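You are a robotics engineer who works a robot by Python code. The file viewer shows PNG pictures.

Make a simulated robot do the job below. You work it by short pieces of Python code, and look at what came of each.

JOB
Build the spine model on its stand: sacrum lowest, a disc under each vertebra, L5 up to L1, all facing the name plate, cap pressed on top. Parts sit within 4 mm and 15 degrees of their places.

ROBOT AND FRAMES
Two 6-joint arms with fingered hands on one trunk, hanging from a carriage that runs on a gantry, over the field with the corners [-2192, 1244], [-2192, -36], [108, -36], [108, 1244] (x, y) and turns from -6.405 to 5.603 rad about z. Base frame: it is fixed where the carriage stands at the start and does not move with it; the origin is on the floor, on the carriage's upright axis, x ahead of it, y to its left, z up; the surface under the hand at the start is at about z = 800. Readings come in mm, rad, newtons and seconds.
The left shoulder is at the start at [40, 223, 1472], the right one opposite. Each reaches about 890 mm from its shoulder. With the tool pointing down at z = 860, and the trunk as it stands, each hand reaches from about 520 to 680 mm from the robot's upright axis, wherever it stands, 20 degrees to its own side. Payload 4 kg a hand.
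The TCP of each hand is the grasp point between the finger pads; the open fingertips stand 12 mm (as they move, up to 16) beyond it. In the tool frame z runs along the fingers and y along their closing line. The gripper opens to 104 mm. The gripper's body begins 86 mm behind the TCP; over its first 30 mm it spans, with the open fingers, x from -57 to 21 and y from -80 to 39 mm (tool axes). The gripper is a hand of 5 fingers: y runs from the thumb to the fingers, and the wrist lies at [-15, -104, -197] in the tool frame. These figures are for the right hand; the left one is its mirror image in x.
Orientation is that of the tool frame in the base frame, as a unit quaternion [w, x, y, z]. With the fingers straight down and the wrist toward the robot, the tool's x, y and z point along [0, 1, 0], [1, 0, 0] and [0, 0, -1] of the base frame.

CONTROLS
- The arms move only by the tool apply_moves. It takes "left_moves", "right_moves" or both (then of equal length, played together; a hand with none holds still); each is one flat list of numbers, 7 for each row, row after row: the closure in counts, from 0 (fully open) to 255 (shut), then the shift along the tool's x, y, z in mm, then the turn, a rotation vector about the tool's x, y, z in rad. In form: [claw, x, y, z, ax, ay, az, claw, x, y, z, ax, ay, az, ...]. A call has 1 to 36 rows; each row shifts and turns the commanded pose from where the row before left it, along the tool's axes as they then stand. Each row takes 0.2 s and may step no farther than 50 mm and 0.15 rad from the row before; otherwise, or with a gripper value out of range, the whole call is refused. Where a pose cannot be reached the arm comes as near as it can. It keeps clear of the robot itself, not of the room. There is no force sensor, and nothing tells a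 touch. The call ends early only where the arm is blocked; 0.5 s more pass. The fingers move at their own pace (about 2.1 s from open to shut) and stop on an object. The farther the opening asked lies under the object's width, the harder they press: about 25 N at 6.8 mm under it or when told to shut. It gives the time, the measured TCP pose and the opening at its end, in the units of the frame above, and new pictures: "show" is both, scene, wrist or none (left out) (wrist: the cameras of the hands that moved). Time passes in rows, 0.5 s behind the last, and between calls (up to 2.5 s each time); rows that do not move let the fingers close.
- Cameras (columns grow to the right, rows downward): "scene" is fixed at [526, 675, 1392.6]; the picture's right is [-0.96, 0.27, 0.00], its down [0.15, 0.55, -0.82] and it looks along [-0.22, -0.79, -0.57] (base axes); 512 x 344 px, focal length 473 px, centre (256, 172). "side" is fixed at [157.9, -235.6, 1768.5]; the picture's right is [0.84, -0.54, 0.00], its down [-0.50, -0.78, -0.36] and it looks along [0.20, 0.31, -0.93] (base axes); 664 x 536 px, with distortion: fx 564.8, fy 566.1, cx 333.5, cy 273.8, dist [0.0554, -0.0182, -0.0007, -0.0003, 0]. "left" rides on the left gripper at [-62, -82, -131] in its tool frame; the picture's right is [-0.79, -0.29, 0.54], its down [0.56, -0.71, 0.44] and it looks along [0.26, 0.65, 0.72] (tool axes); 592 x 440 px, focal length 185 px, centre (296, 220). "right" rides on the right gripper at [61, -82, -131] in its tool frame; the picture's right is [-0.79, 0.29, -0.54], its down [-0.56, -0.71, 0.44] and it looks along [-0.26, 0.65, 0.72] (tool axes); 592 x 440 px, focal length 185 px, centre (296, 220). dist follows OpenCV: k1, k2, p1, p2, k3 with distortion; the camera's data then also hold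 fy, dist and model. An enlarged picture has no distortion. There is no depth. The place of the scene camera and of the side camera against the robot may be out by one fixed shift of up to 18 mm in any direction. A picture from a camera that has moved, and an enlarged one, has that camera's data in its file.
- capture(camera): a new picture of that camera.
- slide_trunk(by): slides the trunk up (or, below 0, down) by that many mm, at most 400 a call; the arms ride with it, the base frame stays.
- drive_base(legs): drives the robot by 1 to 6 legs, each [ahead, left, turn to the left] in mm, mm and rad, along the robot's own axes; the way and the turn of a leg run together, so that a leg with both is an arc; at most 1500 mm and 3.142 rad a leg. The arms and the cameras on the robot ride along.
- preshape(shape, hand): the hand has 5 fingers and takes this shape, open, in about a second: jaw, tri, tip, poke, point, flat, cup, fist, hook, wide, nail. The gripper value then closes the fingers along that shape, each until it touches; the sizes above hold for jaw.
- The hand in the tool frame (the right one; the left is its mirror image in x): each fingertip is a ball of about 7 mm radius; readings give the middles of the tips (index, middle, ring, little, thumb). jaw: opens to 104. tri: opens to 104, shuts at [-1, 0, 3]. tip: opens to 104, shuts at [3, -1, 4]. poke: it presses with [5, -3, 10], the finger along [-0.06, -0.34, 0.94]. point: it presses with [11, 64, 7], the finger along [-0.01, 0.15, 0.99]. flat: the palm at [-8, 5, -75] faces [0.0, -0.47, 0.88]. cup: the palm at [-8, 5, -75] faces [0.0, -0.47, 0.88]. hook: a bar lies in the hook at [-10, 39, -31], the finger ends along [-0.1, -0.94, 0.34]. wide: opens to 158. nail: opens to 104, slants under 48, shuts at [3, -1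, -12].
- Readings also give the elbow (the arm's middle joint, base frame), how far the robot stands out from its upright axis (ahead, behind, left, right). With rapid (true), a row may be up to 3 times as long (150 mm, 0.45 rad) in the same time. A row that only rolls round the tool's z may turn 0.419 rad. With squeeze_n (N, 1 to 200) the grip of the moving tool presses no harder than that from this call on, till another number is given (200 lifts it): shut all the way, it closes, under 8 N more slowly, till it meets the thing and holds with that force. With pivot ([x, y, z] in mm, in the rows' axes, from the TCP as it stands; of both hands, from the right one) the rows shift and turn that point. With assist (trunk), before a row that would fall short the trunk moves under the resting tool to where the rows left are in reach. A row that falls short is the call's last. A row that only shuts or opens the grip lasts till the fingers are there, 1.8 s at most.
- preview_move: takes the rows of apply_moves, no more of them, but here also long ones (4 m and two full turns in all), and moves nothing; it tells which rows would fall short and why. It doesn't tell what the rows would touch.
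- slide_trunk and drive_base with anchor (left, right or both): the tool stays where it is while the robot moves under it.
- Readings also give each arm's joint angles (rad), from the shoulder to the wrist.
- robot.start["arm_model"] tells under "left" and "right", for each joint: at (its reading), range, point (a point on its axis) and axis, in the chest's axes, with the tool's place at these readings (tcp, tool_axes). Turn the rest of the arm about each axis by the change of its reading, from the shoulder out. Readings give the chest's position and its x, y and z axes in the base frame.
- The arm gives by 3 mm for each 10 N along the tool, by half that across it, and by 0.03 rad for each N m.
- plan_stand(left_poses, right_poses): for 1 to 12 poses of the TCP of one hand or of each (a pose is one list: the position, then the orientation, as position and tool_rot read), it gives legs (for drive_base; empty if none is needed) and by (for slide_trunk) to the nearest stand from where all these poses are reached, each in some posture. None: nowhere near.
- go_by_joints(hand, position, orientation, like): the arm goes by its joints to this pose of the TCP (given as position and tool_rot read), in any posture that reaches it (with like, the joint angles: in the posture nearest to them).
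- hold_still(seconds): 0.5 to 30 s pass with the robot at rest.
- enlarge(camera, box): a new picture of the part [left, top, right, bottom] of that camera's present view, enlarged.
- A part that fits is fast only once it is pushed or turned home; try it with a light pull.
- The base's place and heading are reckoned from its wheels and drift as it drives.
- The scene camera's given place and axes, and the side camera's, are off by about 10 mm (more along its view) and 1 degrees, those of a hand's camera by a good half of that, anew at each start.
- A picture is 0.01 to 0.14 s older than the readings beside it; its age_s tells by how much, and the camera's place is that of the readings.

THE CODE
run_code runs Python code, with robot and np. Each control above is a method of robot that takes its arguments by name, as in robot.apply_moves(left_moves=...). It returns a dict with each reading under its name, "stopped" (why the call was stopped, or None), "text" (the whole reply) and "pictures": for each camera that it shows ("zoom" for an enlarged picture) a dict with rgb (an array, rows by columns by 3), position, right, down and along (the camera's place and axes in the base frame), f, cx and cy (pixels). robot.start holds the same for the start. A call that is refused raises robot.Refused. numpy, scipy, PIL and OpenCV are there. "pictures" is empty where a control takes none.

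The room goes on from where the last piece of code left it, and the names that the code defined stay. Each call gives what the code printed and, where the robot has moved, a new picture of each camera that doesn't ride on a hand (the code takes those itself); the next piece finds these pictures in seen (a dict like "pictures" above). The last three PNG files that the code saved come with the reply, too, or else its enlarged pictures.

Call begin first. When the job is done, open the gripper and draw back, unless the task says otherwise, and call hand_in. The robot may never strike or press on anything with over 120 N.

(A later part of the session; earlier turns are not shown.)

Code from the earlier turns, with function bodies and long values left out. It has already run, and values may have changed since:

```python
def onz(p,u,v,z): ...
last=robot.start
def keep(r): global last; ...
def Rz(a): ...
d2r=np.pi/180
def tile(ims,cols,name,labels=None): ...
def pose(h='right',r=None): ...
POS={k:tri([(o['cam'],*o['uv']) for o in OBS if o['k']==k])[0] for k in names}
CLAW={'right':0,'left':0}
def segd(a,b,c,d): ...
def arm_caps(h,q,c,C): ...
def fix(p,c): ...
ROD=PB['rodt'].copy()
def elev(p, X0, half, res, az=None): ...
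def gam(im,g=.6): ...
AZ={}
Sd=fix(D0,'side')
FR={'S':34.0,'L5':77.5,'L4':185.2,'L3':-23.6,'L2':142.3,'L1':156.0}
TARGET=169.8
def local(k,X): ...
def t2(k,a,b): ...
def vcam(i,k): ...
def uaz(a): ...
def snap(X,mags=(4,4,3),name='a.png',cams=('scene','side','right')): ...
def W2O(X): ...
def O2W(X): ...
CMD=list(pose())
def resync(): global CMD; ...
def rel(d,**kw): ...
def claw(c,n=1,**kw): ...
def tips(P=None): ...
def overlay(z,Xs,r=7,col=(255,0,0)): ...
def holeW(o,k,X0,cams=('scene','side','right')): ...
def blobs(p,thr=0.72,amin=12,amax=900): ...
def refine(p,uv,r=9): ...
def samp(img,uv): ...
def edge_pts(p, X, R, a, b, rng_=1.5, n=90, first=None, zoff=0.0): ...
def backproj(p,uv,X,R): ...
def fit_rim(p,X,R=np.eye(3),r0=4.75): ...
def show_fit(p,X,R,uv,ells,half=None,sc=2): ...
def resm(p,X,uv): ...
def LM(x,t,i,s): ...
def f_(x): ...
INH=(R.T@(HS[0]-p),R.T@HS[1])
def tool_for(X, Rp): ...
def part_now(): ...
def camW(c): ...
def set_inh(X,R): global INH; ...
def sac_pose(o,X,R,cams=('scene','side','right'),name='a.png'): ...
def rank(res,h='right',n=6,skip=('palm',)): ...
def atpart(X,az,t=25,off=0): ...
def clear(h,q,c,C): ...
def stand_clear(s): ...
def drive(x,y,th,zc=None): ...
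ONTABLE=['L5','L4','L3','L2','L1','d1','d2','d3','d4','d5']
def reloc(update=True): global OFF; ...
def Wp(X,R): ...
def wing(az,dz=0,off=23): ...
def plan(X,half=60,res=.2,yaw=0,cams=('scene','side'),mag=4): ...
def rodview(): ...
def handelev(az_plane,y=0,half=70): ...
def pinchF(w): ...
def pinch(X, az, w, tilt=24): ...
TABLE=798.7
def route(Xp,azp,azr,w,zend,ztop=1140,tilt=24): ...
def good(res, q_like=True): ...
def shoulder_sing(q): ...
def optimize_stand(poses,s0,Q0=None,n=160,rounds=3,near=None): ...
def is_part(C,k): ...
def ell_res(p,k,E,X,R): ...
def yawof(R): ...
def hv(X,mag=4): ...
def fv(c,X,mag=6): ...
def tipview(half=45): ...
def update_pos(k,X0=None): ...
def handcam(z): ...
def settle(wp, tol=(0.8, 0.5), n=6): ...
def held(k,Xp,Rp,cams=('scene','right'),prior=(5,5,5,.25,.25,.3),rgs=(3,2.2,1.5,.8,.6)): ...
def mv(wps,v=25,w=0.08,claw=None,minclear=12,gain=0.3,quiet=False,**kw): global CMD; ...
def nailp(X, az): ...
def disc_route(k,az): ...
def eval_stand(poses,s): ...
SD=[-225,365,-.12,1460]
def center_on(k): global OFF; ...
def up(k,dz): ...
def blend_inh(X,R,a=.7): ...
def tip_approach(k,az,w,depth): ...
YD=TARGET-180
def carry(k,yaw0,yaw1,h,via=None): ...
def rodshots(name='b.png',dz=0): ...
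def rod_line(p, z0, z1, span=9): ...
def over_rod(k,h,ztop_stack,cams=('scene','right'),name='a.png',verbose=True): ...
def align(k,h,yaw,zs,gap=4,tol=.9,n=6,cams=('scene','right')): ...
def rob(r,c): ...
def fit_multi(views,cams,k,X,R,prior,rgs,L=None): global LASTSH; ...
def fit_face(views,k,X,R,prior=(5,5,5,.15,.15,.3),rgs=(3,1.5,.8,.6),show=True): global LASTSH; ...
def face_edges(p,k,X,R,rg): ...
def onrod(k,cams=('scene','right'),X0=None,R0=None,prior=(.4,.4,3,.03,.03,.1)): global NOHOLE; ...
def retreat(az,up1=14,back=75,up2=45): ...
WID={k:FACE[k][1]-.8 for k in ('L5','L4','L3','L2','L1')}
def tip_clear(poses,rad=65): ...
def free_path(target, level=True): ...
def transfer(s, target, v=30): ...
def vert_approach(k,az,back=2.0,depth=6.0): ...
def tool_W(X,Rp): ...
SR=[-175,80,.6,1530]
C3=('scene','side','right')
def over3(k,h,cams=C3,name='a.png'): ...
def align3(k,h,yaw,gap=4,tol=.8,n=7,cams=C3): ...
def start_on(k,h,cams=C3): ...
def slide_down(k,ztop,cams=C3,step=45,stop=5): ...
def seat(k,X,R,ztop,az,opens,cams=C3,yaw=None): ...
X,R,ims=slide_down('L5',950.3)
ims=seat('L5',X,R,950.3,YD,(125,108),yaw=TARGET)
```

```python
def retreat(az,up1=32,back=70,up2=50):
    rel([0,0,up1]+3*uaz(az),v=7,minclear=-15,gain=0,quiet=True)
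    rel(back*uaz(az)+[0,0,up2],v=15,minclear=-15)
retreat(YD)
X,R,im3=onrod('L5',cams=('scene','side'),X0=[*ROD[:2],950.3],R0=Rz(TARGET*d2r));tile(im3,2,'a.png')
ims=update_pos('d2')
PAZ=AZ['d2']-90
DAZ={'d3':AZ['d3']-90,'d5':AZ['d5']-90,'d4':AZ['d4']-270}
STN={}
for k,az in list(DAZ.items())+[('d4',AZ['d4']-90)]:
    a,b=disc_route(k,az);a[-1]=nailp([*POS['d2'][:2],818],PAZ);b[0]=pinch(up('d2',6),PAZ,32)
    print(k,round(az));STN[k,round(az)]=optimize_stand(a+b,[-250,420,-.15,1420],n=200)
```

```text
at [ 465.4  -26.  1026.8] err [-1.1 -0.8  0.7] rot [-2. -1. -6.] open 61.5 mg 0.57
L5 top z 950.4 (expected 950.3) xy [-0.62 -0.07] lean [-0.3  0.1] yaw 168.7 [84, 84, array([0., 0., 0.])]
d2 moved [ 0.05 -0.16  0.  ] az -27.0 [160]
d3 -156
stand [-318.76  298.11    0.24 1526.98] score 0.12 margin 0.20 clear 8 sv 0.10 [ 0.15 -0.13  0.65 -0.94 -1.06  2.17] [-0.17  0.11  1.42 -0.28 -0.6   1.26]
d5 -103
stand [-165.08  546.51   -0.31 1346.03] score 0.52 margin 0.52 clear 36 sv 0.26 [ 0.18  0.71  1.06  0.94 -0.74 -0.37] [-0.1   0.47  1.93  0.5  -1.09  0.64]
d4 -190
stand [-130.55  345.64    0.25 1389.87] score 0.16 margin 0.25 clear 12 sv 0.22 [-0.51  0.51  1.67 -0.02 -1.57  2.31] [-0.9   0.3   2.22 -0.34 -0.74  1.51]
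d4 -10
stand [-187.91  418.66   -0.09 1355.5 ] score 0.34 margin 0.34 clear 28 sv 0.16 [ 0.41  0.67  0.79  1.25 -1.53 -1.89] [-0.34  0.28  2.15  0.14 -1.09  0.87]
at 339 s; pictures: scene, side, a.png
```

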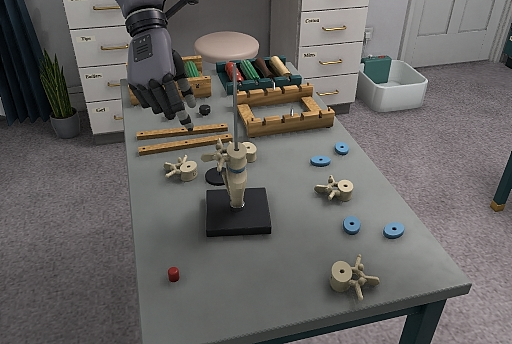

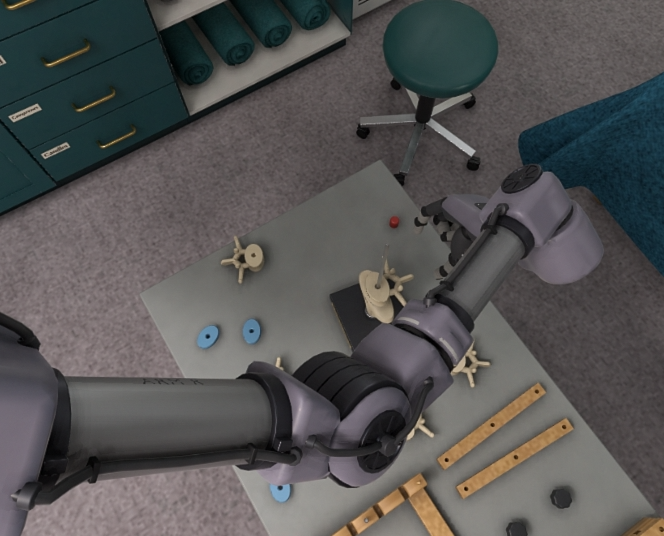

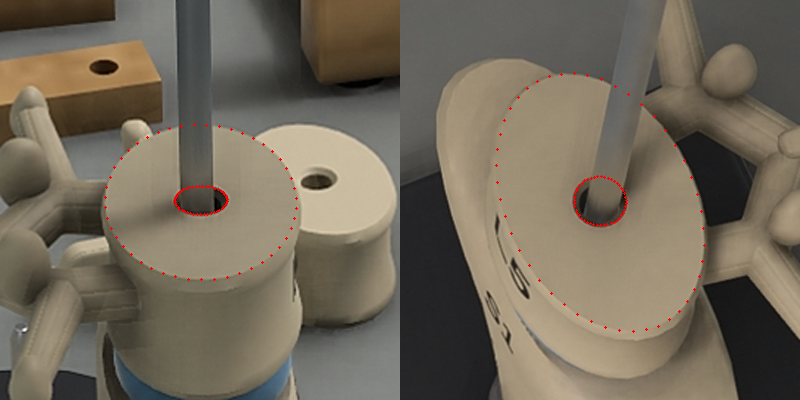

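```python
STACK=950.4
def clear(h,q,c,C):
    out={};rt=W2O(ROD);lo=np.array([rt[0],rt[1],800.])
    for n,a,b,r_ in arm_caps(h,q,c,C):
        d=min(segd(a,b,lo,rt)-r_-3,min(a[2],b[2])-r_-(805 if n=='palm' else 830 if n in('flange','cam') else 865))
        if n in('upper','fore','wrist'): d=min(d,segd(a,b,lo,np.r_[rt[:2],STACK-30])-r_-62)
        out[n]=d
    return out
print([onz(Sd,u,v,835).round() for u,v in ((335,533),(421,477),(427,487))],POS['d5'],POS['d4'])
k='d5';a,b=disc_route(k,DAZ[k]);a[-1]=nailp([*POS['d2'][:2],818],PAZ);b[0]=pinch(up('d2',6),PAZ,32)
a2,b2,c2=route([*POS['d2'][:2],814],PAZ,TARGET-270,32,958)
for s in ([-165,546,-.31,1346],[-190,480,-.25,1400],[-210,430,-.2,1420],SD): print(s,eval_stand(a+b,s),eval_stand(a2+b2+c2,s))
B=optimize_stand(a+a2+b2+c2,[-190,480,-.25,1400],n=220)
```

```text
[array([ 139., -278.,  835.]), array([ 297., -283.,  835.]), array([ 296., -300.,  835.])] [  99.18 -176.16  808.73] [ 166.32 -139.22  808.73]
[-165, 546, -0.31, 1346] (np.float64(0.52), 61, np.float64(0.26)) (np.float64(0.29), 49, np.float64(0.23))
[-190, 480, -0.25, 1400] (np.float64(0.38), 57, np.float64(0.28)) (np.float64(0.32), 51, np.float64(0.28))
[-210, 430, -0.2, 1420] (np.float64(0.28), 53, np.float64(0.3)) (np.float64(0.3), 53, np.float64(0.31))
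[-225, 365, -0.12, 1460] (np.float64(0.19), 46, np.float64(0.29)) (np.float64(0.35), 56, np.float64(0.34))
stand [-341.62  345.8     0.18 1423.76] score 0.44 margin 0.44 clear 40 sv 0.25 [-0.26  0.61  1.23  0.22 -0.47  0.71] [ 0.61  0.44  0.9   0.58 -0.87  0.32]
at 339 s; pictures: none, as the robot has not moved
```

```python
def shape(s,c):
    if last['right_shape']!=s: keep(robot.preshape(shape=s,hand='right'));CLAW['right']=0
    claw(c)
def nail_pick(k,az):
    P=lambda z:Wp(*nailp([*POS[k][:2],z],az))
    shape('nail',150)
    mv(free_path(P(900)),v=25,quiet=True);reloc()
    mv([P(826)],v=15,minclear=0,quiet=True);center_on(k)
    mv([P(TABLE+15)],v=5,minclear=0,quiet=True);center_on(k)
    mv([P(TABLE+11.5)],v=2,minclear=0,gain=.2);mv([P(TABLE+9.3)],v=2,minclear=0,gain=0)
    claw(255,2,squeeze_n=5)
    X,R,ims,vs=held(k,POS[k],Rz(AZ[k]*d2r));set_inh(X,R)
    rel([0,0,32],v=8,minclear=0,gain=0)
    X,R,ims2,vs2=held(k,*part_now());blend_inh(X,R);tile(ims+ims2,4,'a.png');ONTABLE.remove(k)
    return X,R
SD2=[-340,346,.18,1425]
transfer(SD2,nailp([150,-60,1050],-100))
X,R=nail_pick('d5',DAZ['d5'])
```

```text
stand [-339.7   344.7     0.18 1422.9 ] clear 51 tcp [ 150.1  -67.8 1035.8]
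reloc ['L3', 'L1', 'd2', 'd3', 'd4', 'd5'] OFF [-0.57  2.01] -0.08 rms 0.24
open 44.8 [[9.0, 28.8, -11.3], [-10.1, -4.3, -47.2], [-24.9, -6.9, -55.4], [-42.1, -10.1, -62.2], [0.2, -27.9, -12.7]]
reloc ['L1', 'd4'] OFF [1.04 2.84] -0.13 rms 0.05
d5 seen at [-0.27 -1.53  0.  ] yaw -0.1 [115]
d5 seen at [0.12 0.42 0.  ] yaw 0.0 [134]
at [ 100.4 -178.2  797.8] err [ 1.4 -0.3  0.4] rot [-7. -0.  3.] open 41.1 mg 0.87
at [  99.7 -177.8  794.6] err [ 0.7  0.1 -0.6] rot [-6. -2.  3.] open 42.3 mg 0.88
open 28.6 [[7.9, 19.6, -12.0], [-9.5, -2.9, -50.8], [-27.0, -7.0, -59.3], [-41.9, -9.2, -65.5], [0.8, -22.6, -13.5]]
d5 d [0.25 0.25 0.35] lean [ 0.48 -0.29] yaw -12.5 [138, 121, array([-0.8,  0.2,  0.3])]
at [  99.4 -177.3  827.6] err [0.4 0.6 0.4] rot [-6. -2.  3.] open 28.1 mg 0.8
d5 d [ 0.65 -1.04  0.47] lean [ 0.44 -0.27] yaw -12.0 [135, 106, array([-0.2, -0.3,  0.6])]
at 361 s; pictures: scene, side, a.png
```

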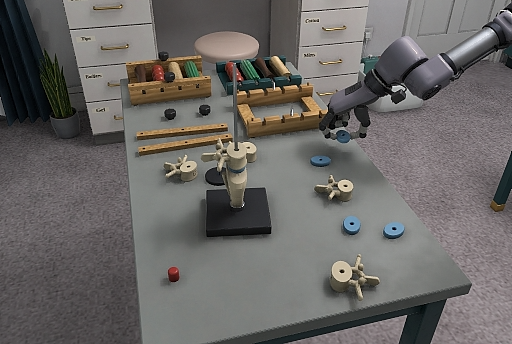

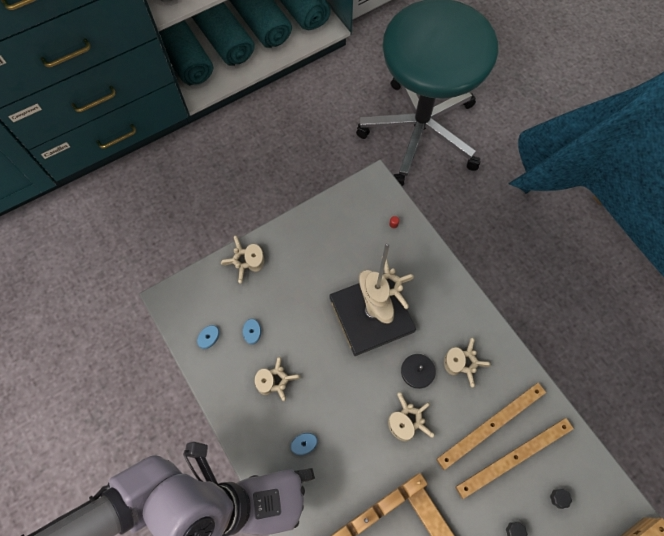

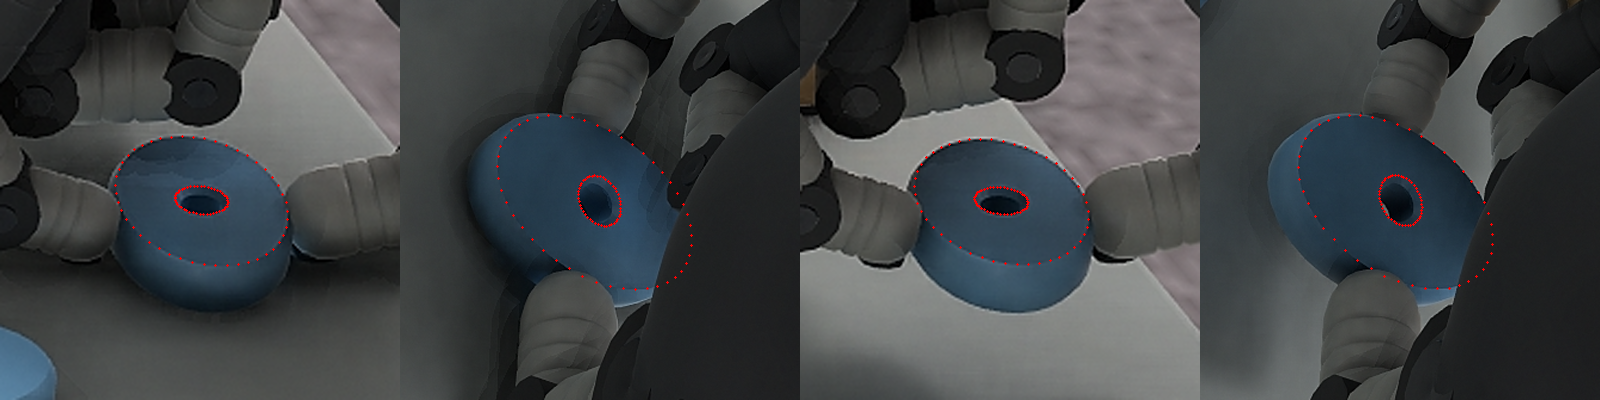

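```python
def regrasp(k,PED='d2'):
    X0,R0=part_now();Rp=Rz(AZ[PED]*d2r)
    if abs((yawof(R0)-AZ[PED]+180)%360-180)>150: raise RuntimeError('flip')
    mv([tool_for([*X0[:2],max(X0[2],885)],R0),tool_for(up(PED,75),Rp),tool_for(up(PED,16),Rp)],v=18,minclear=0,quiet=True)
    X,R,ims,vs=held(k,*part_now());blend_inh(X,R,.8)
    mv([tool_for(up(PED,10),Rp)],v=2.5,minclear=0,gain=0)
    claw(165);claw(150)
    rel([0,0,55],v=12,minclear=0,quiet=True)
    POS[k]=up(PED,10);AZ[k]=AZ[PED]
    shape('tip',152)
    ims=update_pos(k)
    if np.linalg.norm(POS[k]-up(PED,10))>3: tile(ims,1,'a.png');raise RuntimeError('off the pedestal')
    tip_approach(k,AZ[k]-90,32,3.5)
    claw(255,2,squeeze_n=5)
    X,R,ims,vs=held(k,POS[k],Rz(AZ[k]*d2r),prior=(5,5,5,.1,.1,.2));set_inh(X,R)
    rel([0,0,32],v=8,minclear=0,gain=0,quiet=True)
    X,R,ims2,vs2=held(k,*part_now(),prior=(5,5,5,.1,.1,.2));blend_inh(X,R);tile(ims+ims2,4,'a.png')
    return X,R
X,R=regrasp('d5')
```

```text
d5 d [-1.45  1.85  0.17] lean [ 0.33 -0.46] yaw -26.4 [136, 118, array([ 0.2, -0.7,  0.5])]
at [187.9  73.1 803.6] err [ 0.9 -0.3 -0.8] rot [ 3. -4. -0.] open 28.1 mg 0.44
open 37.2 [[8.9, 24.2, -11.6], [-10.7, -4.8, -47.7], [-26.3, -6.7, -55.8], [-41.6, -9.1, -62.8], [0.5, -26.9, -12.5]]
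open 40.8 [[7.6, 26.3, -12.2], [-10.3, -3.7, -47.2], [-26.3, -6.7, -55.8], [-42.1, -9.2, -61.3], [-0.1, -29.3, -12.9]]
open 43.0 [[7.9, 27.4, 4.3], [-10.3, -3.7, -47.2], [-26.3, -6.7, -55.8], [-42.1, -9.2, -61.3], [0.0, -30.3, 3.0]]
d5 moved [ 0.38 -0.48  0.  ] az -28.0 [149]
at [186.2  75.  850. ] err [ 0.4  1.4 -0.2] rot [1. 2. 1.] open 42.9 mg 0.46
at [186.1  75.9 831.1] err [ 0.3  2.3 -1.1] rot [-0.  5.  2.] open 42.9 mg 0.58
d5 seen at [ 0.77 -0.08  0.  ] yaw 0.3 [86]
at [187.1  71.9 816.4] err [ 0.6 -1.6 -0.3] rot [-0.  5.  2.] open 42.9 mg 0.57
d5 seen at [0.18 0.63 0.  ] yaw 1.2 [95]
settled 1 [-0.7 -0.2 -0.3]
open 28.1 [[7.6, 18.8, 4.1], [-9.6, -4.1, -50.9], [-25.4, -6.6, -59.2], [-41.2, -8.6, -65.0], [0.1, -23.2, 2.5]]
d5 d [-1.16  0.3   0.35] lean [-1.13  0.12] yaw -27.1 [131, 95, array([-1.9,  0.4,  0.5])]
d5 d [ 0.13 -1.56 -0.21] lean [-0.74  0.19] yaw -26.9 [125, 110, array([-0.4, -0.5,  0.3])]
at 380 s; pictures: scene, side, a.png
```

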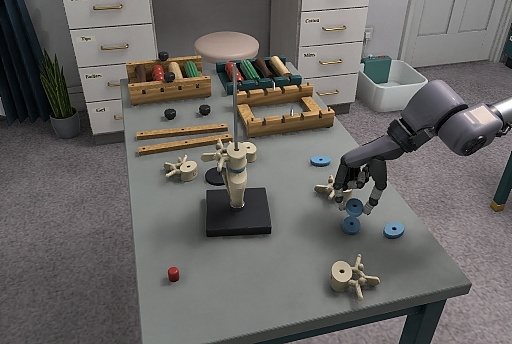

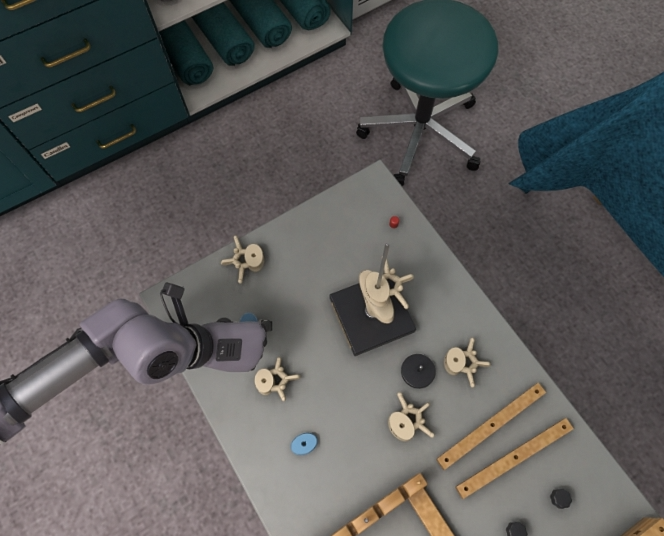

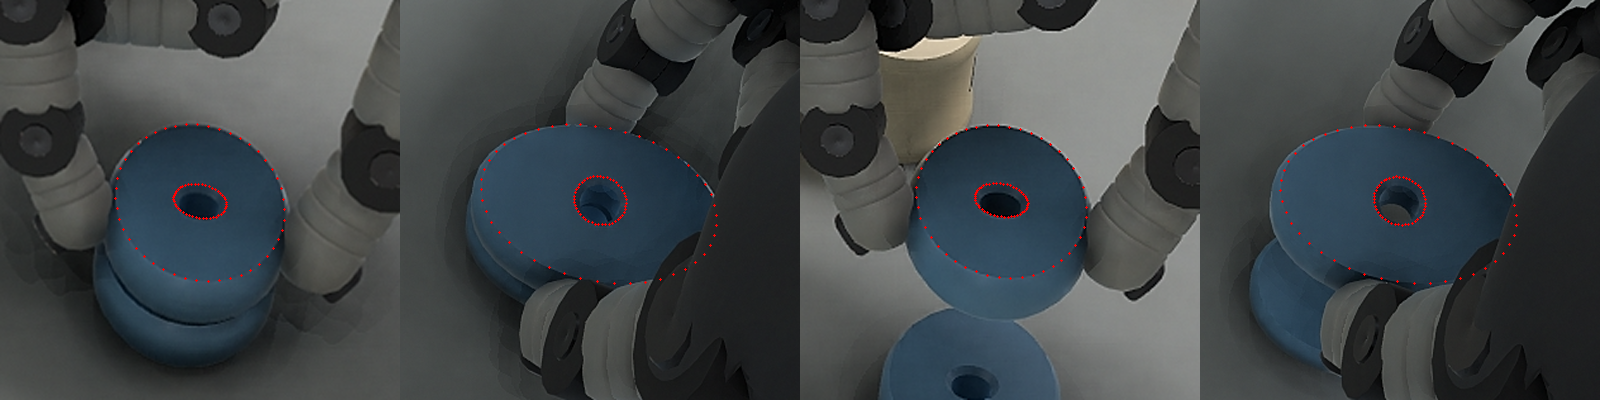

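```python
def disc_thread(k,yaw0):
    mv(carry(k,yaw0,YD,10),v=20,w=.06)
    ok=align(k,10,YD,STACK)
    if not ok: raise RuntimeError('not aligned')
    rel([0,0,-9],v=2,gain=0,minclear=-15,quiet=True)
    X,R,e=over_rod(k,10,STACK)
    if e[2]<-2 and np.hypot(*R[:2,2])<5*d2r:
        rel([0,0,-14],v=3,gain=0,minclear=-15,quiet=True)
        X,R,ims=onrod(k);tile(ims,2,'b.png')
    return X,R
X,R=disc_thread('d5',yawof(R))
```

```text
at [ 387.2  -16.3 1130.3] err [-1.4 -3.2 -0.5] rot [ 3. -6. -7.] open 28.2 mg 0.49
d5 bottom-rod [-0.37 -1.14 12.59] lean [ 0.6 -0.7] yaw -11.3 [131, 112] | rod 1.1 q 1.8 in hand [ 0.25 32.67]
d5 bottom-rod [0.31 0.69 4.9 ] lean [ 1.5 -0.6] yaw -10.2 [119, 107] | rod 1.6 q 1.7 in hand [ 0.29 32.65]
d5 bottom-rod [ 0.74  2.27 -3.99] lean [1.  2.5] yaw -10.0 [131, 126] | rod 2.4 q 1.6 in hand [ 0.29 32.67]
d5 top z 1102.1 (expected 1102.5) xy [ 0.64 -0.07] lean [ 0.4 -0.1] yaw -8.9 [83, 48, array([-0.5,  0.9,  0. ])]
at 390 s; pictures: scene, side, a.png, b.png
```

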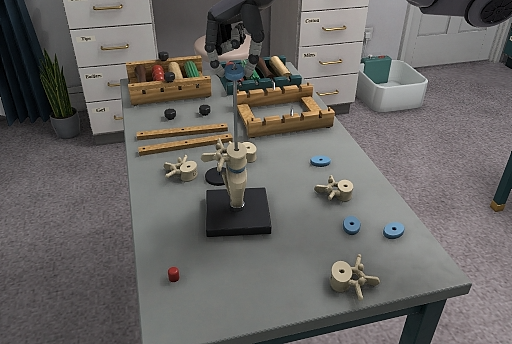

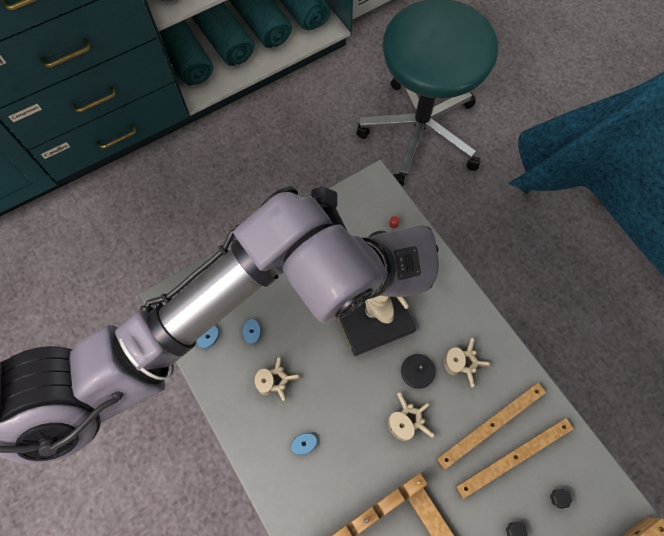

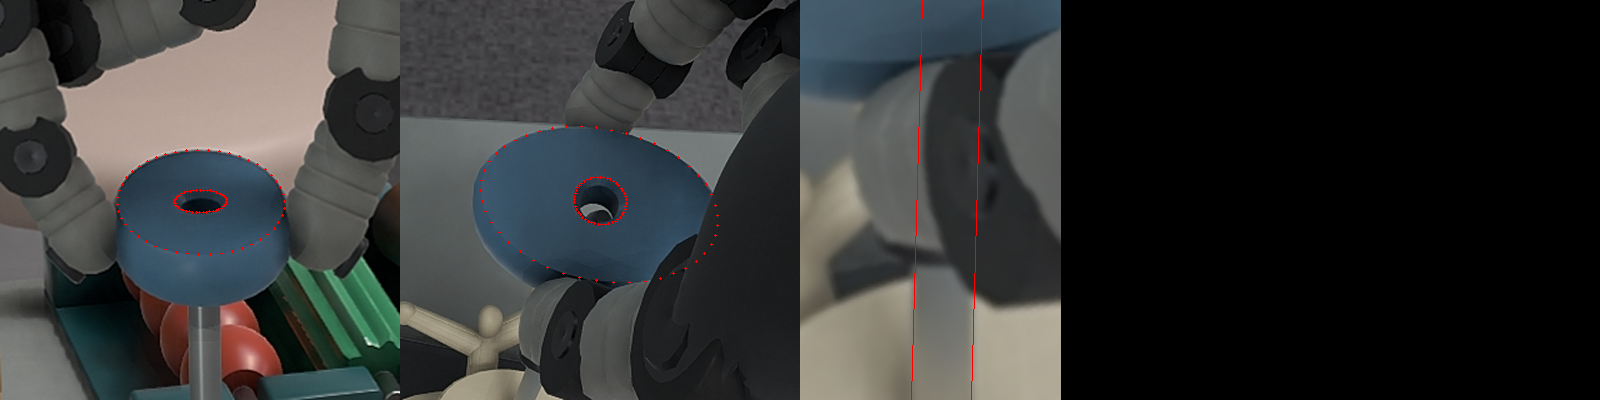

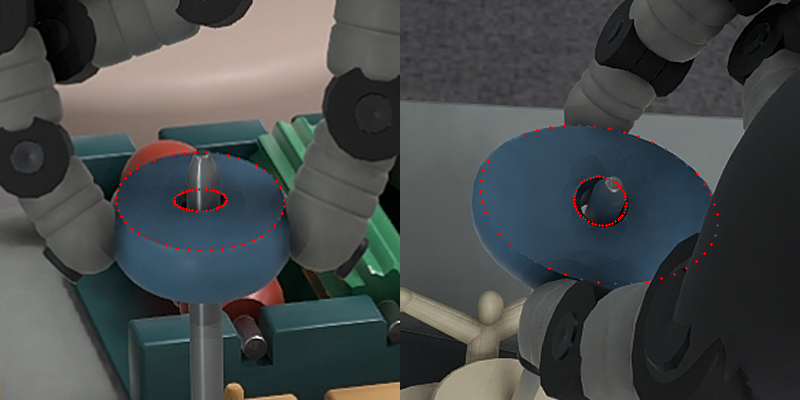

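```python
rel([-.5,-.6,-10],v=5,gain=0,minclear=-15,quiet=True)
X,R,ims=slide_down('d5',STACK+10,cams=('scene','right'),stop=8)
rodshots(dz=X[2]-ROD[2])
print([(Rz(TARGET*d2r).T@(O2W(t)-[*ROD[:2],STACK])).round(1) for t in tips(pose())[[0,4]]])
```

```text
d5 top z 1047.4 (expected 1047.5) xy [0.09 0.03] lean [ 0.8 -0.1] yaw -9.9 [77, 59, array([-1.2,  0.8, -0.2])]
d5 top z 1002.2 (expected 1002.5) xy [0.04 0.05] lean [ 0.7 -0.2] yaw -9.8 [69, 55, array([-0.3,  0.5,  0.6])]
d5 top z 967.7 (expected 968.4) xy [ 0.61 -0.02] lean [ 0.1 -0.1] yaw -10.1 [80, 56, array([0.2, 0.6, 1.2])]
[array([-21.,  -0.,  13.]), array([21.8,  0. , 13. ])]
at 396 s; pictures: scene, side, b.png
```

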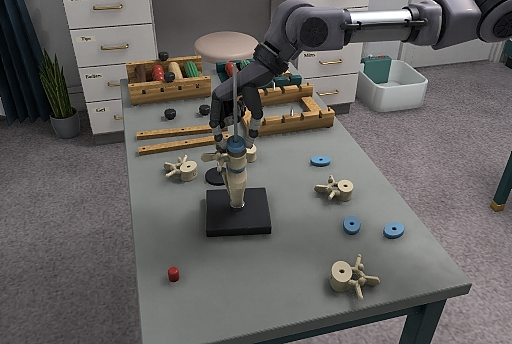

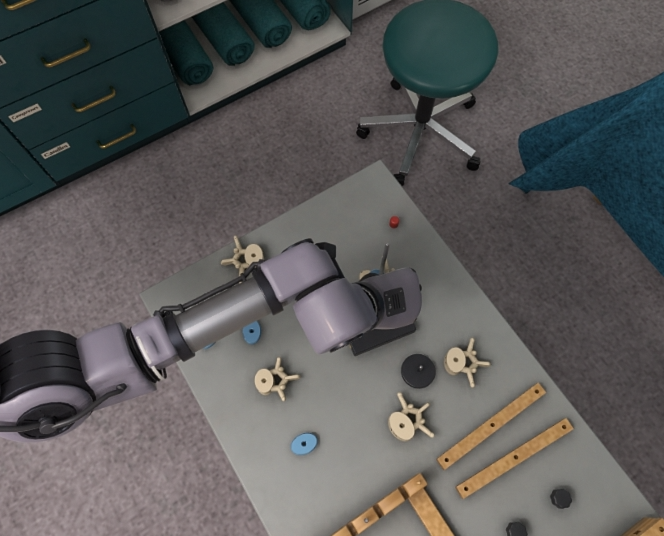

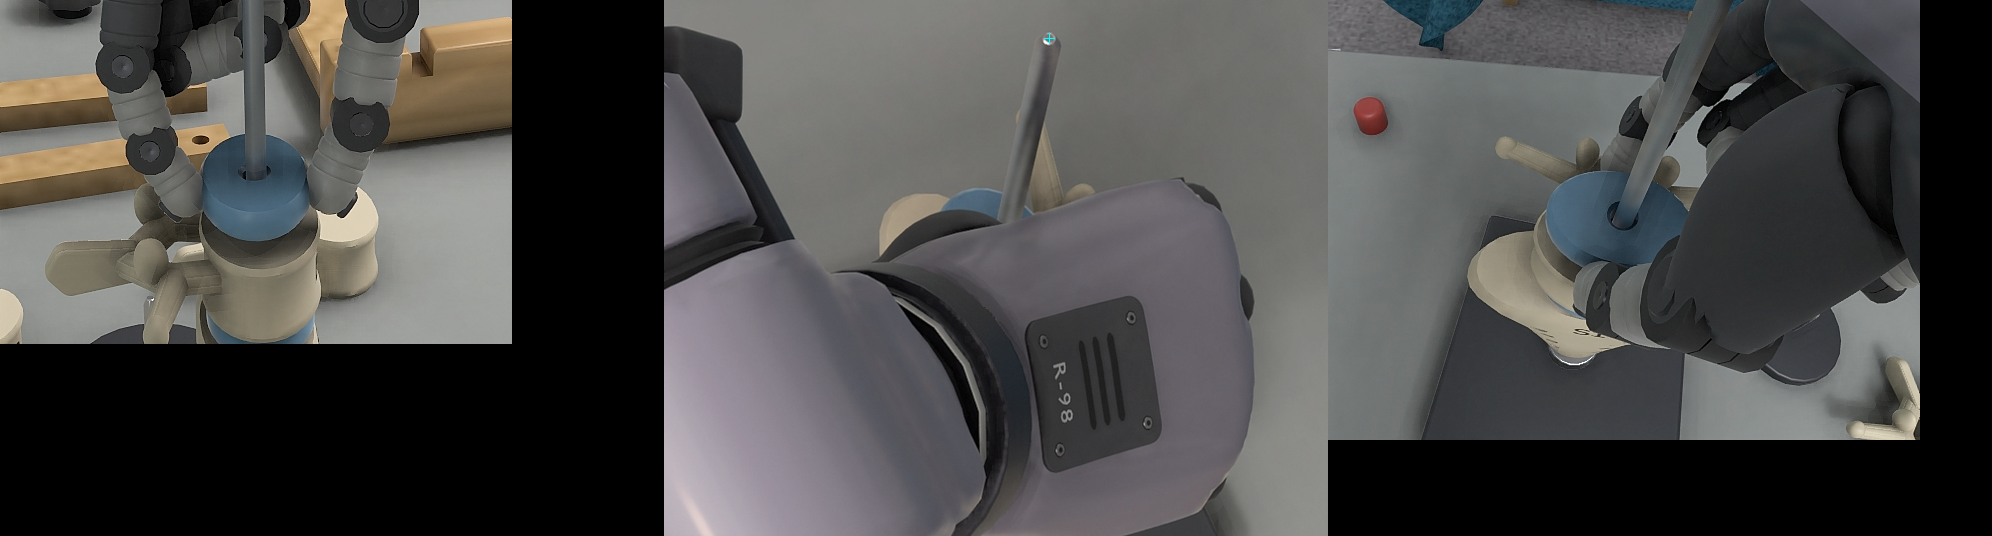

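```python
ims=seat('d5',X,R,STACK+10.6,TARGET-270,(178,162),cams=('scene','right'),yaw=YD)
retreat(TARGET-270,up1=28)
X,R,im3=onrod('d5',cams=('scene','right'),X0=[*ROD[:2],STACK+10],R0=Rz(YD*d2r));STACK=960.4
tile(ims+im3,4,'a.png')
a,b,c=route([*POS['L4'][:2],817],FR['L4']-180,YD,47,978,ztop=1145)
Bp=optimize_stand(a,[-250,0,.6,1450],n=250);print(eval_stand(a,SR),eval_stand(a+b+c,SR));Ball=optimize_stand(a+b+c,[-220,20,.6,1480],n=250)
```

```text
at [386.6 -13.9 958. ] err [-1.5 -0.4 -0.1] rot [-0.  1.  2.] open 27.9 mg 0.83
d5 top z 960.7 (expected 961.2) xy [-0.43  0.1 ] lean [ 3.4 -0.8] yaw -4.6 [84, 43, array([-0.3,  0.4, -0.1])]
open 30.7 [[6.8, 20.4, 4.3], [-9.7, -3.9, -57.0], [-26.7, -4.5, -63.5], [-43.1, -7.7, -68.8], [1.0, -24.8, 2.3]]
open 38.2 [[7.3, 25.4, 3.9], [-10.6, -4.1, -49.7], [-25.5, -7.2, -58.2], [-41.8, -10.2, -63.5], [-0.8, -27.1, 2.6]]
at [ 374.2  -84.7 1035.9] err [-0.9  0.7 -0.2] rot [-0.  1.  2.] open 38.2 mg 0.88
d5 top z 960.6 (expected 960.4) xy [-0.44 -0.05] lean [-0.5  0.1] yaw -12.2 [92, 79, array([-2.3, -1.4, -0.1])]
stand [ -27.35   50.89    0.42 1513.32] score 0.62 margin 0.62 clear 70 sv 0.29 [-0.08  0.48  1.07  1.24 -1.37 -1.47] [-0.5   0.99  1.89  1.65 -1.19 -0.96]
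None None
stand [-169.66  -10.63    0.57 1468.26] score 0.34 margin 0.34 clear 60 sv 0.16 [ 0.18  0.55  0.84  1.29 -1.43 -1.41] [ 0.24  0.44  1.49  1.1  -1.48 -0.54]
at 401 s; pictures: scene, side, a.png
```

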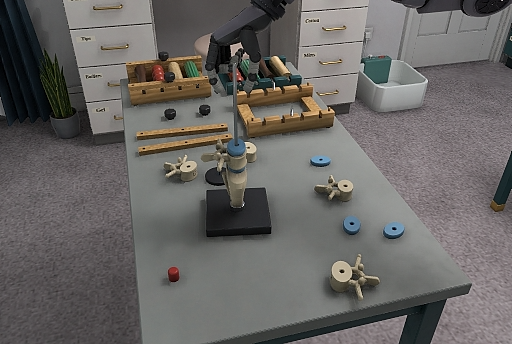

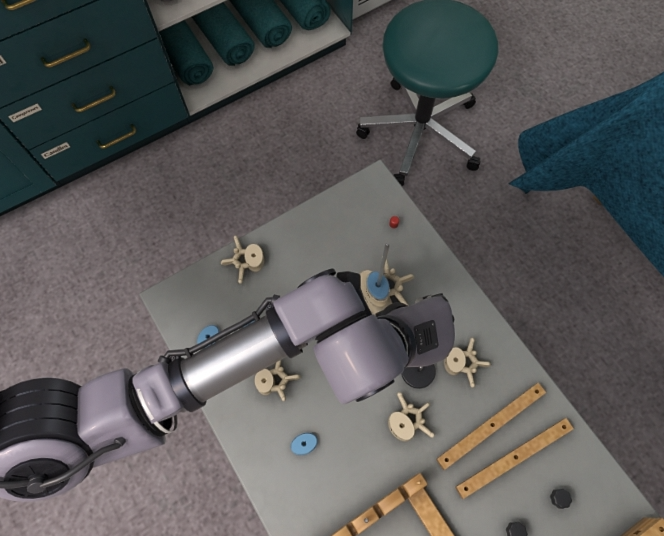

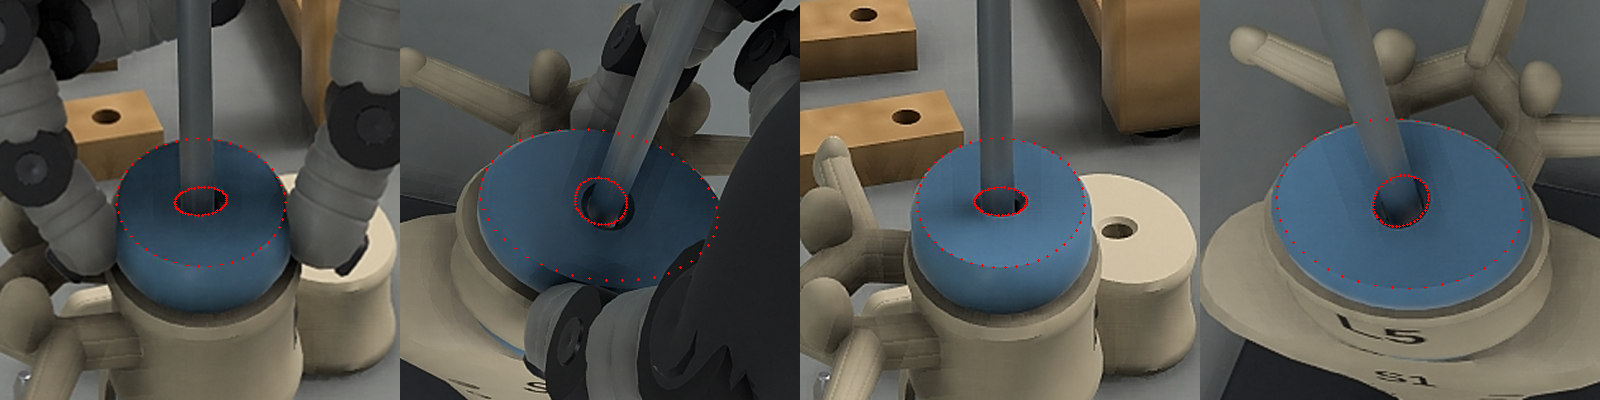

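```python
for s in ([-70,30,.45,1510],[-90,10,.5,1500]): print(s,eval_stand(a,s),eval_stand(a+b+c,s))
AZP=FR['L4']-180
transfer([-70,30,.45,1510],pinch([*POS['L4'][:2],1020],AZP,47))
def claw_for(w): return int(np.interp(w+12,[32.3,48.3,63.1,96],[170,135,100,0]))
shape('tip',claw_for(WID['L4']))
mv(free_path(Wp(*pinch(up('L4',70),AZP,47))),v=25)
center_on('L4');ims=vert_approach('L4',AZP)
o=snap(up('L4',5),(5,5,3),None)
tile([gam(o[c]['rgb'],.8) for c in o],3,'a.png')
```

```text
[-70, 30, 0.45, 1510] (np.float64(0.5), 70, np.float64(0.25)) None
[-90, 10, 0.5, 1500] (np.float64(0.55), 70, np.float64(0.26)) None
stand [ -67.1    33.      0.45 1510.8 ] clear 105 tcp [ 326.1 -194.8 1022.2]
reloc ['L4', 'L1', 'd2', 'd3'] OFF [ 0.28 -0.17] 0.05 rms 0.48
open 57.7 [[8.3, 36.1, 4.2], [-10.2, -3.9, -47.8], [-26.5, -6.8, -55.2], [-42.3, -9.9, -61.7], [-0.1, -37.5, 3.1]]
at [ 323.7 -201.9  897.5] err [-0.1  0.8  1.6] rot [ 4.  5. -2.] open 58.1 mg 0.59
L4 seen at [-0.93  0.59  0.  ] yaw -1.2 [87]
at [ 325.3 -202.2  856. ] err [ 0.3 -0.2  0.1] rot [ 2.  1. -2.] open 58.1 mg 0.59
L4 seen at [-0.38  3.54  0.  ] yaw -1.9 [87]
at [ 326.2 -199.1  838.8] err [1.5 0.1 0.9] rot [ 1. -1. -4.] open 58.1 mg 0.6
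L4 seen at [-0.33 -1.5   0.  ] yaw 0.3 [114]
at [ 324.7 -201.6  819.4] err [ 0.2 -1.2 -0.5] rot [ 1.  1. -4.] open 58.1 mg 0.61
L4 seen at [0.73 0.03 0.  ] yaw 0.4 [104]
settled 3 [-0.2 -0.1  0.2]
at 418 s; pictures: scene, side, a.png
```

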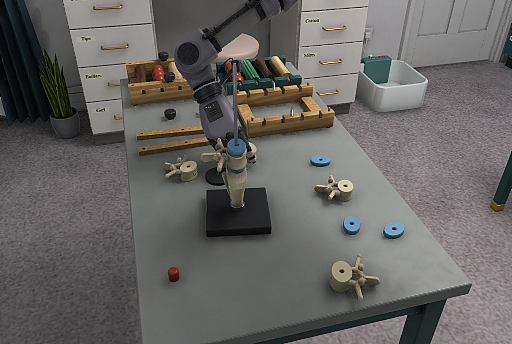

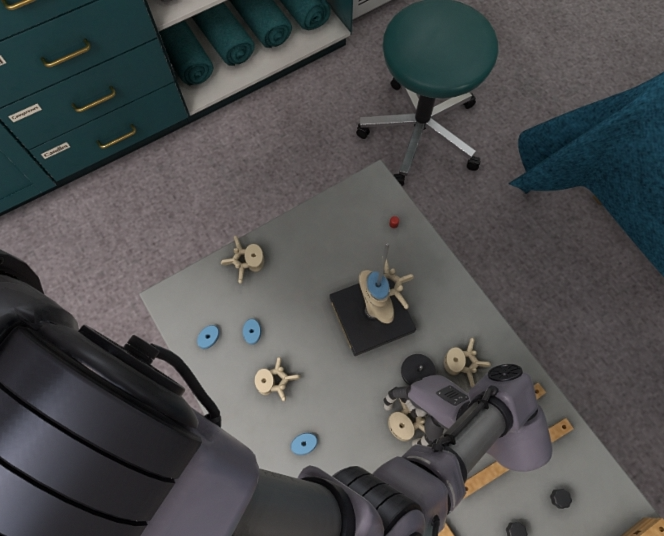

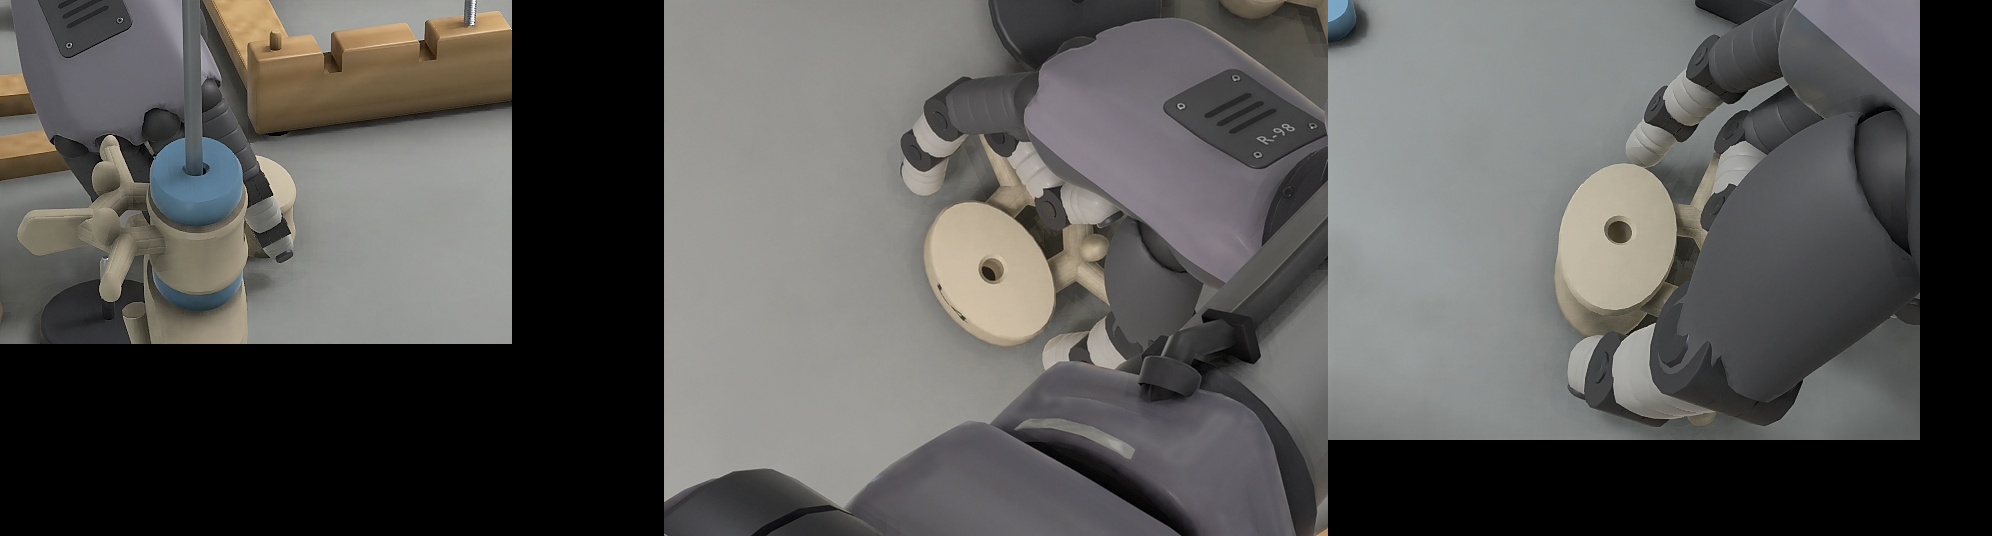

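```python
def vert_lift(k,cams=('side','right')):
    claw(255,2,squeeze_n=7.5)
    X,R,ims,vs=held(k,POS[k],Rz(FR[k]*d2r),cams=cams,prior=(5,5,2,.03,.03,.1));set_inh(X,R)
    claw(255,1,squeeze_n=12)
    rel([0,0,6],v=3,minclear=0,gain=0,quiet=True);rel([0,0,30],v=8,minclear=0,gain=0,quiet=True)
    X,R,ims2,vs2=held(k,*part_now(),cams=cams,prior=(5,5,2,.08,.08,.1));blend_inh(X,R);ONTABLE.remove(k)
    tile(ims+ims2,4,'b.png');return X,R
X,R=vert_lift('L4')
assert np.hypot(*R[:2,2])<6*d2r
transfer(SR,tool_W(ROD+[0,0,26+70],Rz(TARGET*d2r)),v=22)
mv([tool_for(ROD+[0,0,26+15],Rz(TARGET*d2r))],v=12)
X,R,ims,vs=held('L4',*part_now(),cams=C3,prior=(5,5,5,.15,.15,.1),rgs=(4,3,2.2,1.5,.8,.6));blend_inh(X,R,.9)
print(align3('L4',26,TARGET))
```

```text
open 43.6 [[8.0, 27.9, 3.6], [-10.0, -4.3, -51.9], [-25.6, -7.3, -59.6], [-41.6, -10.3, -67.1], [-1.2, -30.9, 2.2]]
L4 d [-0.47  0.6   2.16] lean [-1.14  0.13] yaw -174.6 [117, 135, array([-0.2, -1.9, -0.3])]
open 42.2 [[7.6, 27.0, 3.3], [-10.0, -3.4, -58.2], [-27.4, -6.2, -64.8], [-42.4, -8.3, -69.6], [-1.0, -30.0, 3.0]]
L4 d [ 0.68  0.4  -0.89] lean [ 1.67 -0.12] yaw -174.4 [147, 151, array([-1.2, -0.5, -1. ])]
stand [-175.5   81.3    0.6 1527.5] clear 49 tcp [ 392.8  -13.5 1199.7]
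reloc ['L3', 'L2', 'd2'] OFF [-1.41  1.65] -0.04 rms 0.3
at [ 394.1  -11.4 1146.2] err [0.8 0.8 0.1] rot [-3.  1.  2.] open 41.8 mg 0.66
L4 d [-1.64  1.89  1.37] lean [ 1.   -0.44] yaw 169.3 [93, 146, 145, array([ 1.4, -1.5, -1.5])]
L4 bottom-rod [-1.83  2.31 16.4 ] lean [ 1.  -0.4] yaw 169.3 [93, 143, 149, array([ 1.4, -1.5, -1.5])] vs hand [-0.2  0.2  0.1]
L4 bottom-rod [-0.47  0.53  3.97] lean [ 0.  -0.2] yaw 169.9 [94, 145, 140, array([ 0. , -2.4, -1.5])] vs hand [-0.5  0.5 -0. ]
True
at 433 s; pictures: scene, side, b.png, a.png
```

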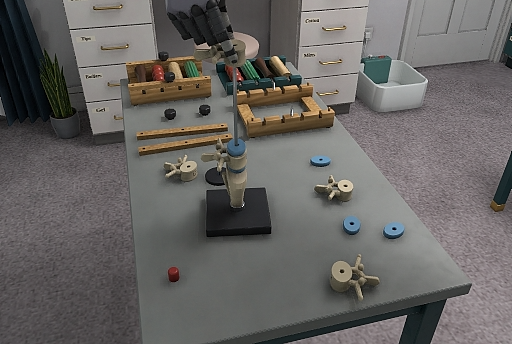

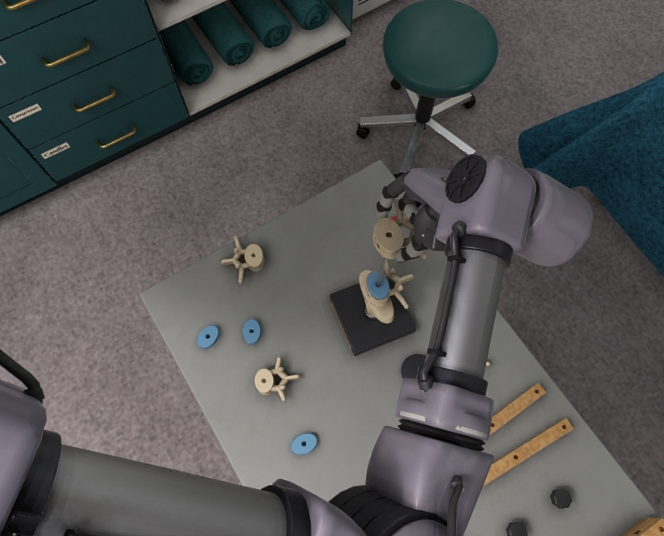

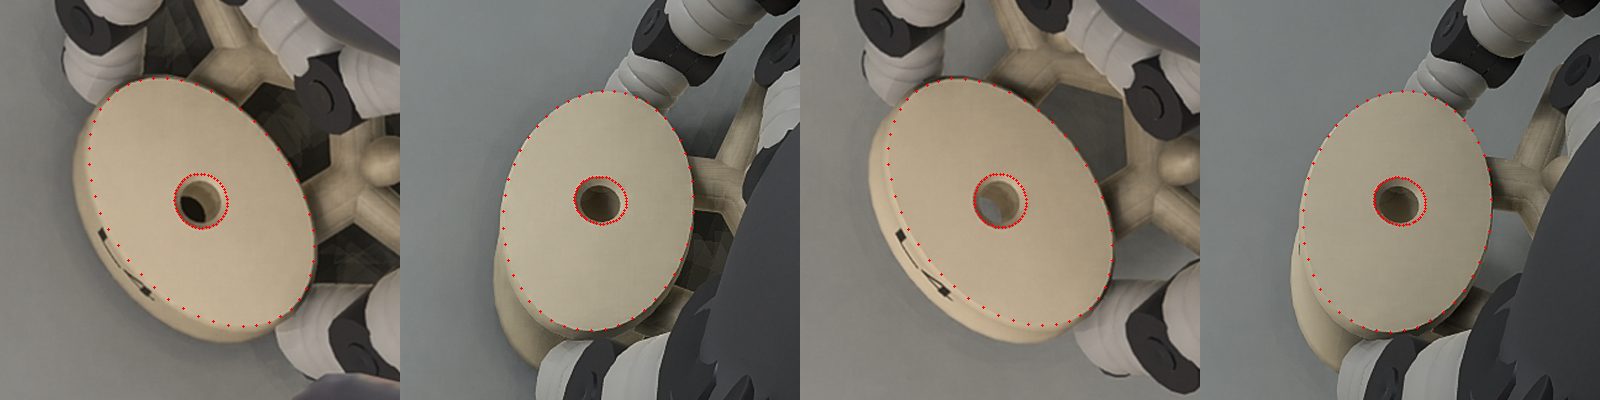

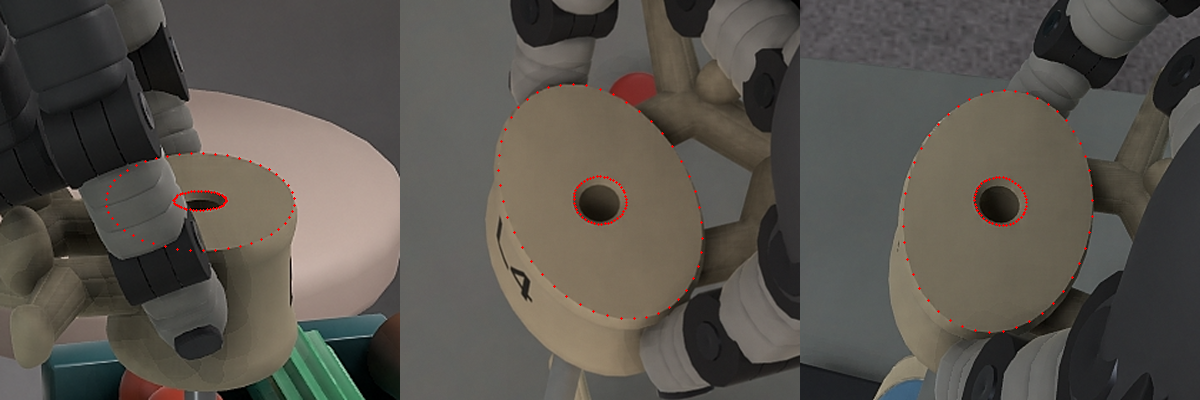

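```python
def vert_finish(k,az,cams=C3):
    global STACK
    X,R,e=start_on(k,26,cams)
    assert e[2]<-14 and np.hypot(*e[:2])<1.6
    X,R,ims=slide_down(k,STACK+26,cams)
    cw=claw_for(WID[k]);ims=seat(k,X,R,STACK+26,az,(cw+17,cw),cams,yaw=TARGET)
    retreat(az)
    X,R,im3=onrod(k,cams=('scene','side'),X0=[*ROD[:2],STACK+26],R0=Rz(TARGET*d2r));tile(ims+im3,3,'a.png');STACK+=26
vert_finish('L4',YD)
update_pos('d2');PAZ=AZ['d2']-90
k='d4';a,b=disc_route(k,AZ[k]-90);a[-1]=nailp([*POS['d2'][:2],818],PAZ);b[0]=pinch(up('d2',6),PAZ,32)
B=optimize_stand(a[:2],[-250,150,.3,1400],n=200);B=optimize_stand(a+b,[-190,420,-.1,1360],n=200)
k='d3';a,b=disc_route(k,AZ[k]-90);a[-1]=nailp([*POS['d2'][:2],818],PAZ);b[0]=pinch(up('d2',6),PAZ,32)
B=optimize_stand(a+b,[-330,450,.1,1400],n=200)
```

```text
L4 bottom-rod [ 0.48  0.43 -4.9 ] lean [ 0.1 -0.2] yaw 169.8 [91, 153, 143, array([ 0.8, -3.2, -0.5])] vs hand [0.7 0.2 0.1]
L4 bottom-rod [ -0.11   0.68 -17.45] lean [-0.1 -0.2] yaw 170.0 [96, 154, 141, array([ 1.3, -2.8, -0.7])] vs hand [-0.   0.4  0.6]
L4 top z 1073.3 (expected 1074.1) xy [-0.33  0.7 ] lean [-0.2 -0.3] yaw 169.7 [40, 99, 87, array([ 2.3, -2.4,  0.2])]
L4 top z 1028.4 (expected 1029.1) xy [-0.35  0.6 ] lean [ 0.1 -0.2] yaw 169.8 [49, 99, 86, array([ 0.5, -1.8,  0.2])]
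L4 top z 989.6 (expected 991.4) xy [-0.36  0.42] lean [ 0.  -0.1] yaw 169.7 [51, 100, 88, array([ 0. , -2. ,  0.1])]
at [396.6 -13.1 979.5] err [ 1.5  0.9 -0.4] rot [ 4. -1.  1.] open 41.3 mg 0.68
L4 top z 986.4 (expected 987.1) xy [0.44 0.04] lean [ 0.2 -0.1] yaw 169.7 [50, 101, 89, array([ 1.4, -1. , -0.1])]
open 54.6 [[8.1, 32.7, 3.6], [-9.7, -3.4, -49.0], [-25.5, -6.3, -58.4], [-41.9, -9.5, -64.5], [-1.0, -34.8, 2.4]]
open 59.6 [[8.9, 36.1, 4.2], [-10.1, -4.2, -48.3], [-27.2, -6.7, -55.8], [-42.4, -10.0, -62.2], [0.2, -38.0, 2.8]]
at [ 467.9  -24.7 1062.6] err [1.  2.3 0.7] rot [3. 1. 3.] open 60.0 mg 0.51
L4 top z 986.4 (expected 986.4) xy [0.63 0.28] lean [0.1 0.1] yaw 169.6 [94, 83, array([0., 0., 0.])]
d2 moved [ 0.03 -0.07 -0.  ] az -26.9 [157]
stand [-407.53  112.43    0.42 1357.17] score 0.86 margin 0.87 clear 64 sv 0.35 [ 0.04  0.68  1.34  1.28 -1.11 -1.15] [-0.07  0.9   1.65  1.38 -1.1  -0.9 ]
stand [-300.31  350.92    0.05 1347.37] score 0.29 margin 0.29 clear 49 sv 0.16 [ 0.47  0.64  0.77  1.22 -1.46 -1.76] [-0.1   0.12  1.99 -0.02 -1.19  0.88]
stand [-207.81  622.23   -0.32 1365.24] score 0.43 margin 0.48 clear 30 sv 0.39 [ 0.06  0.07  1.38 -0.51 -1.13  1.15] [ 0.15  0.48  1.58  0.64 -1.03  0.43]
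at 447 s; pictures: scene, side, a.png
```

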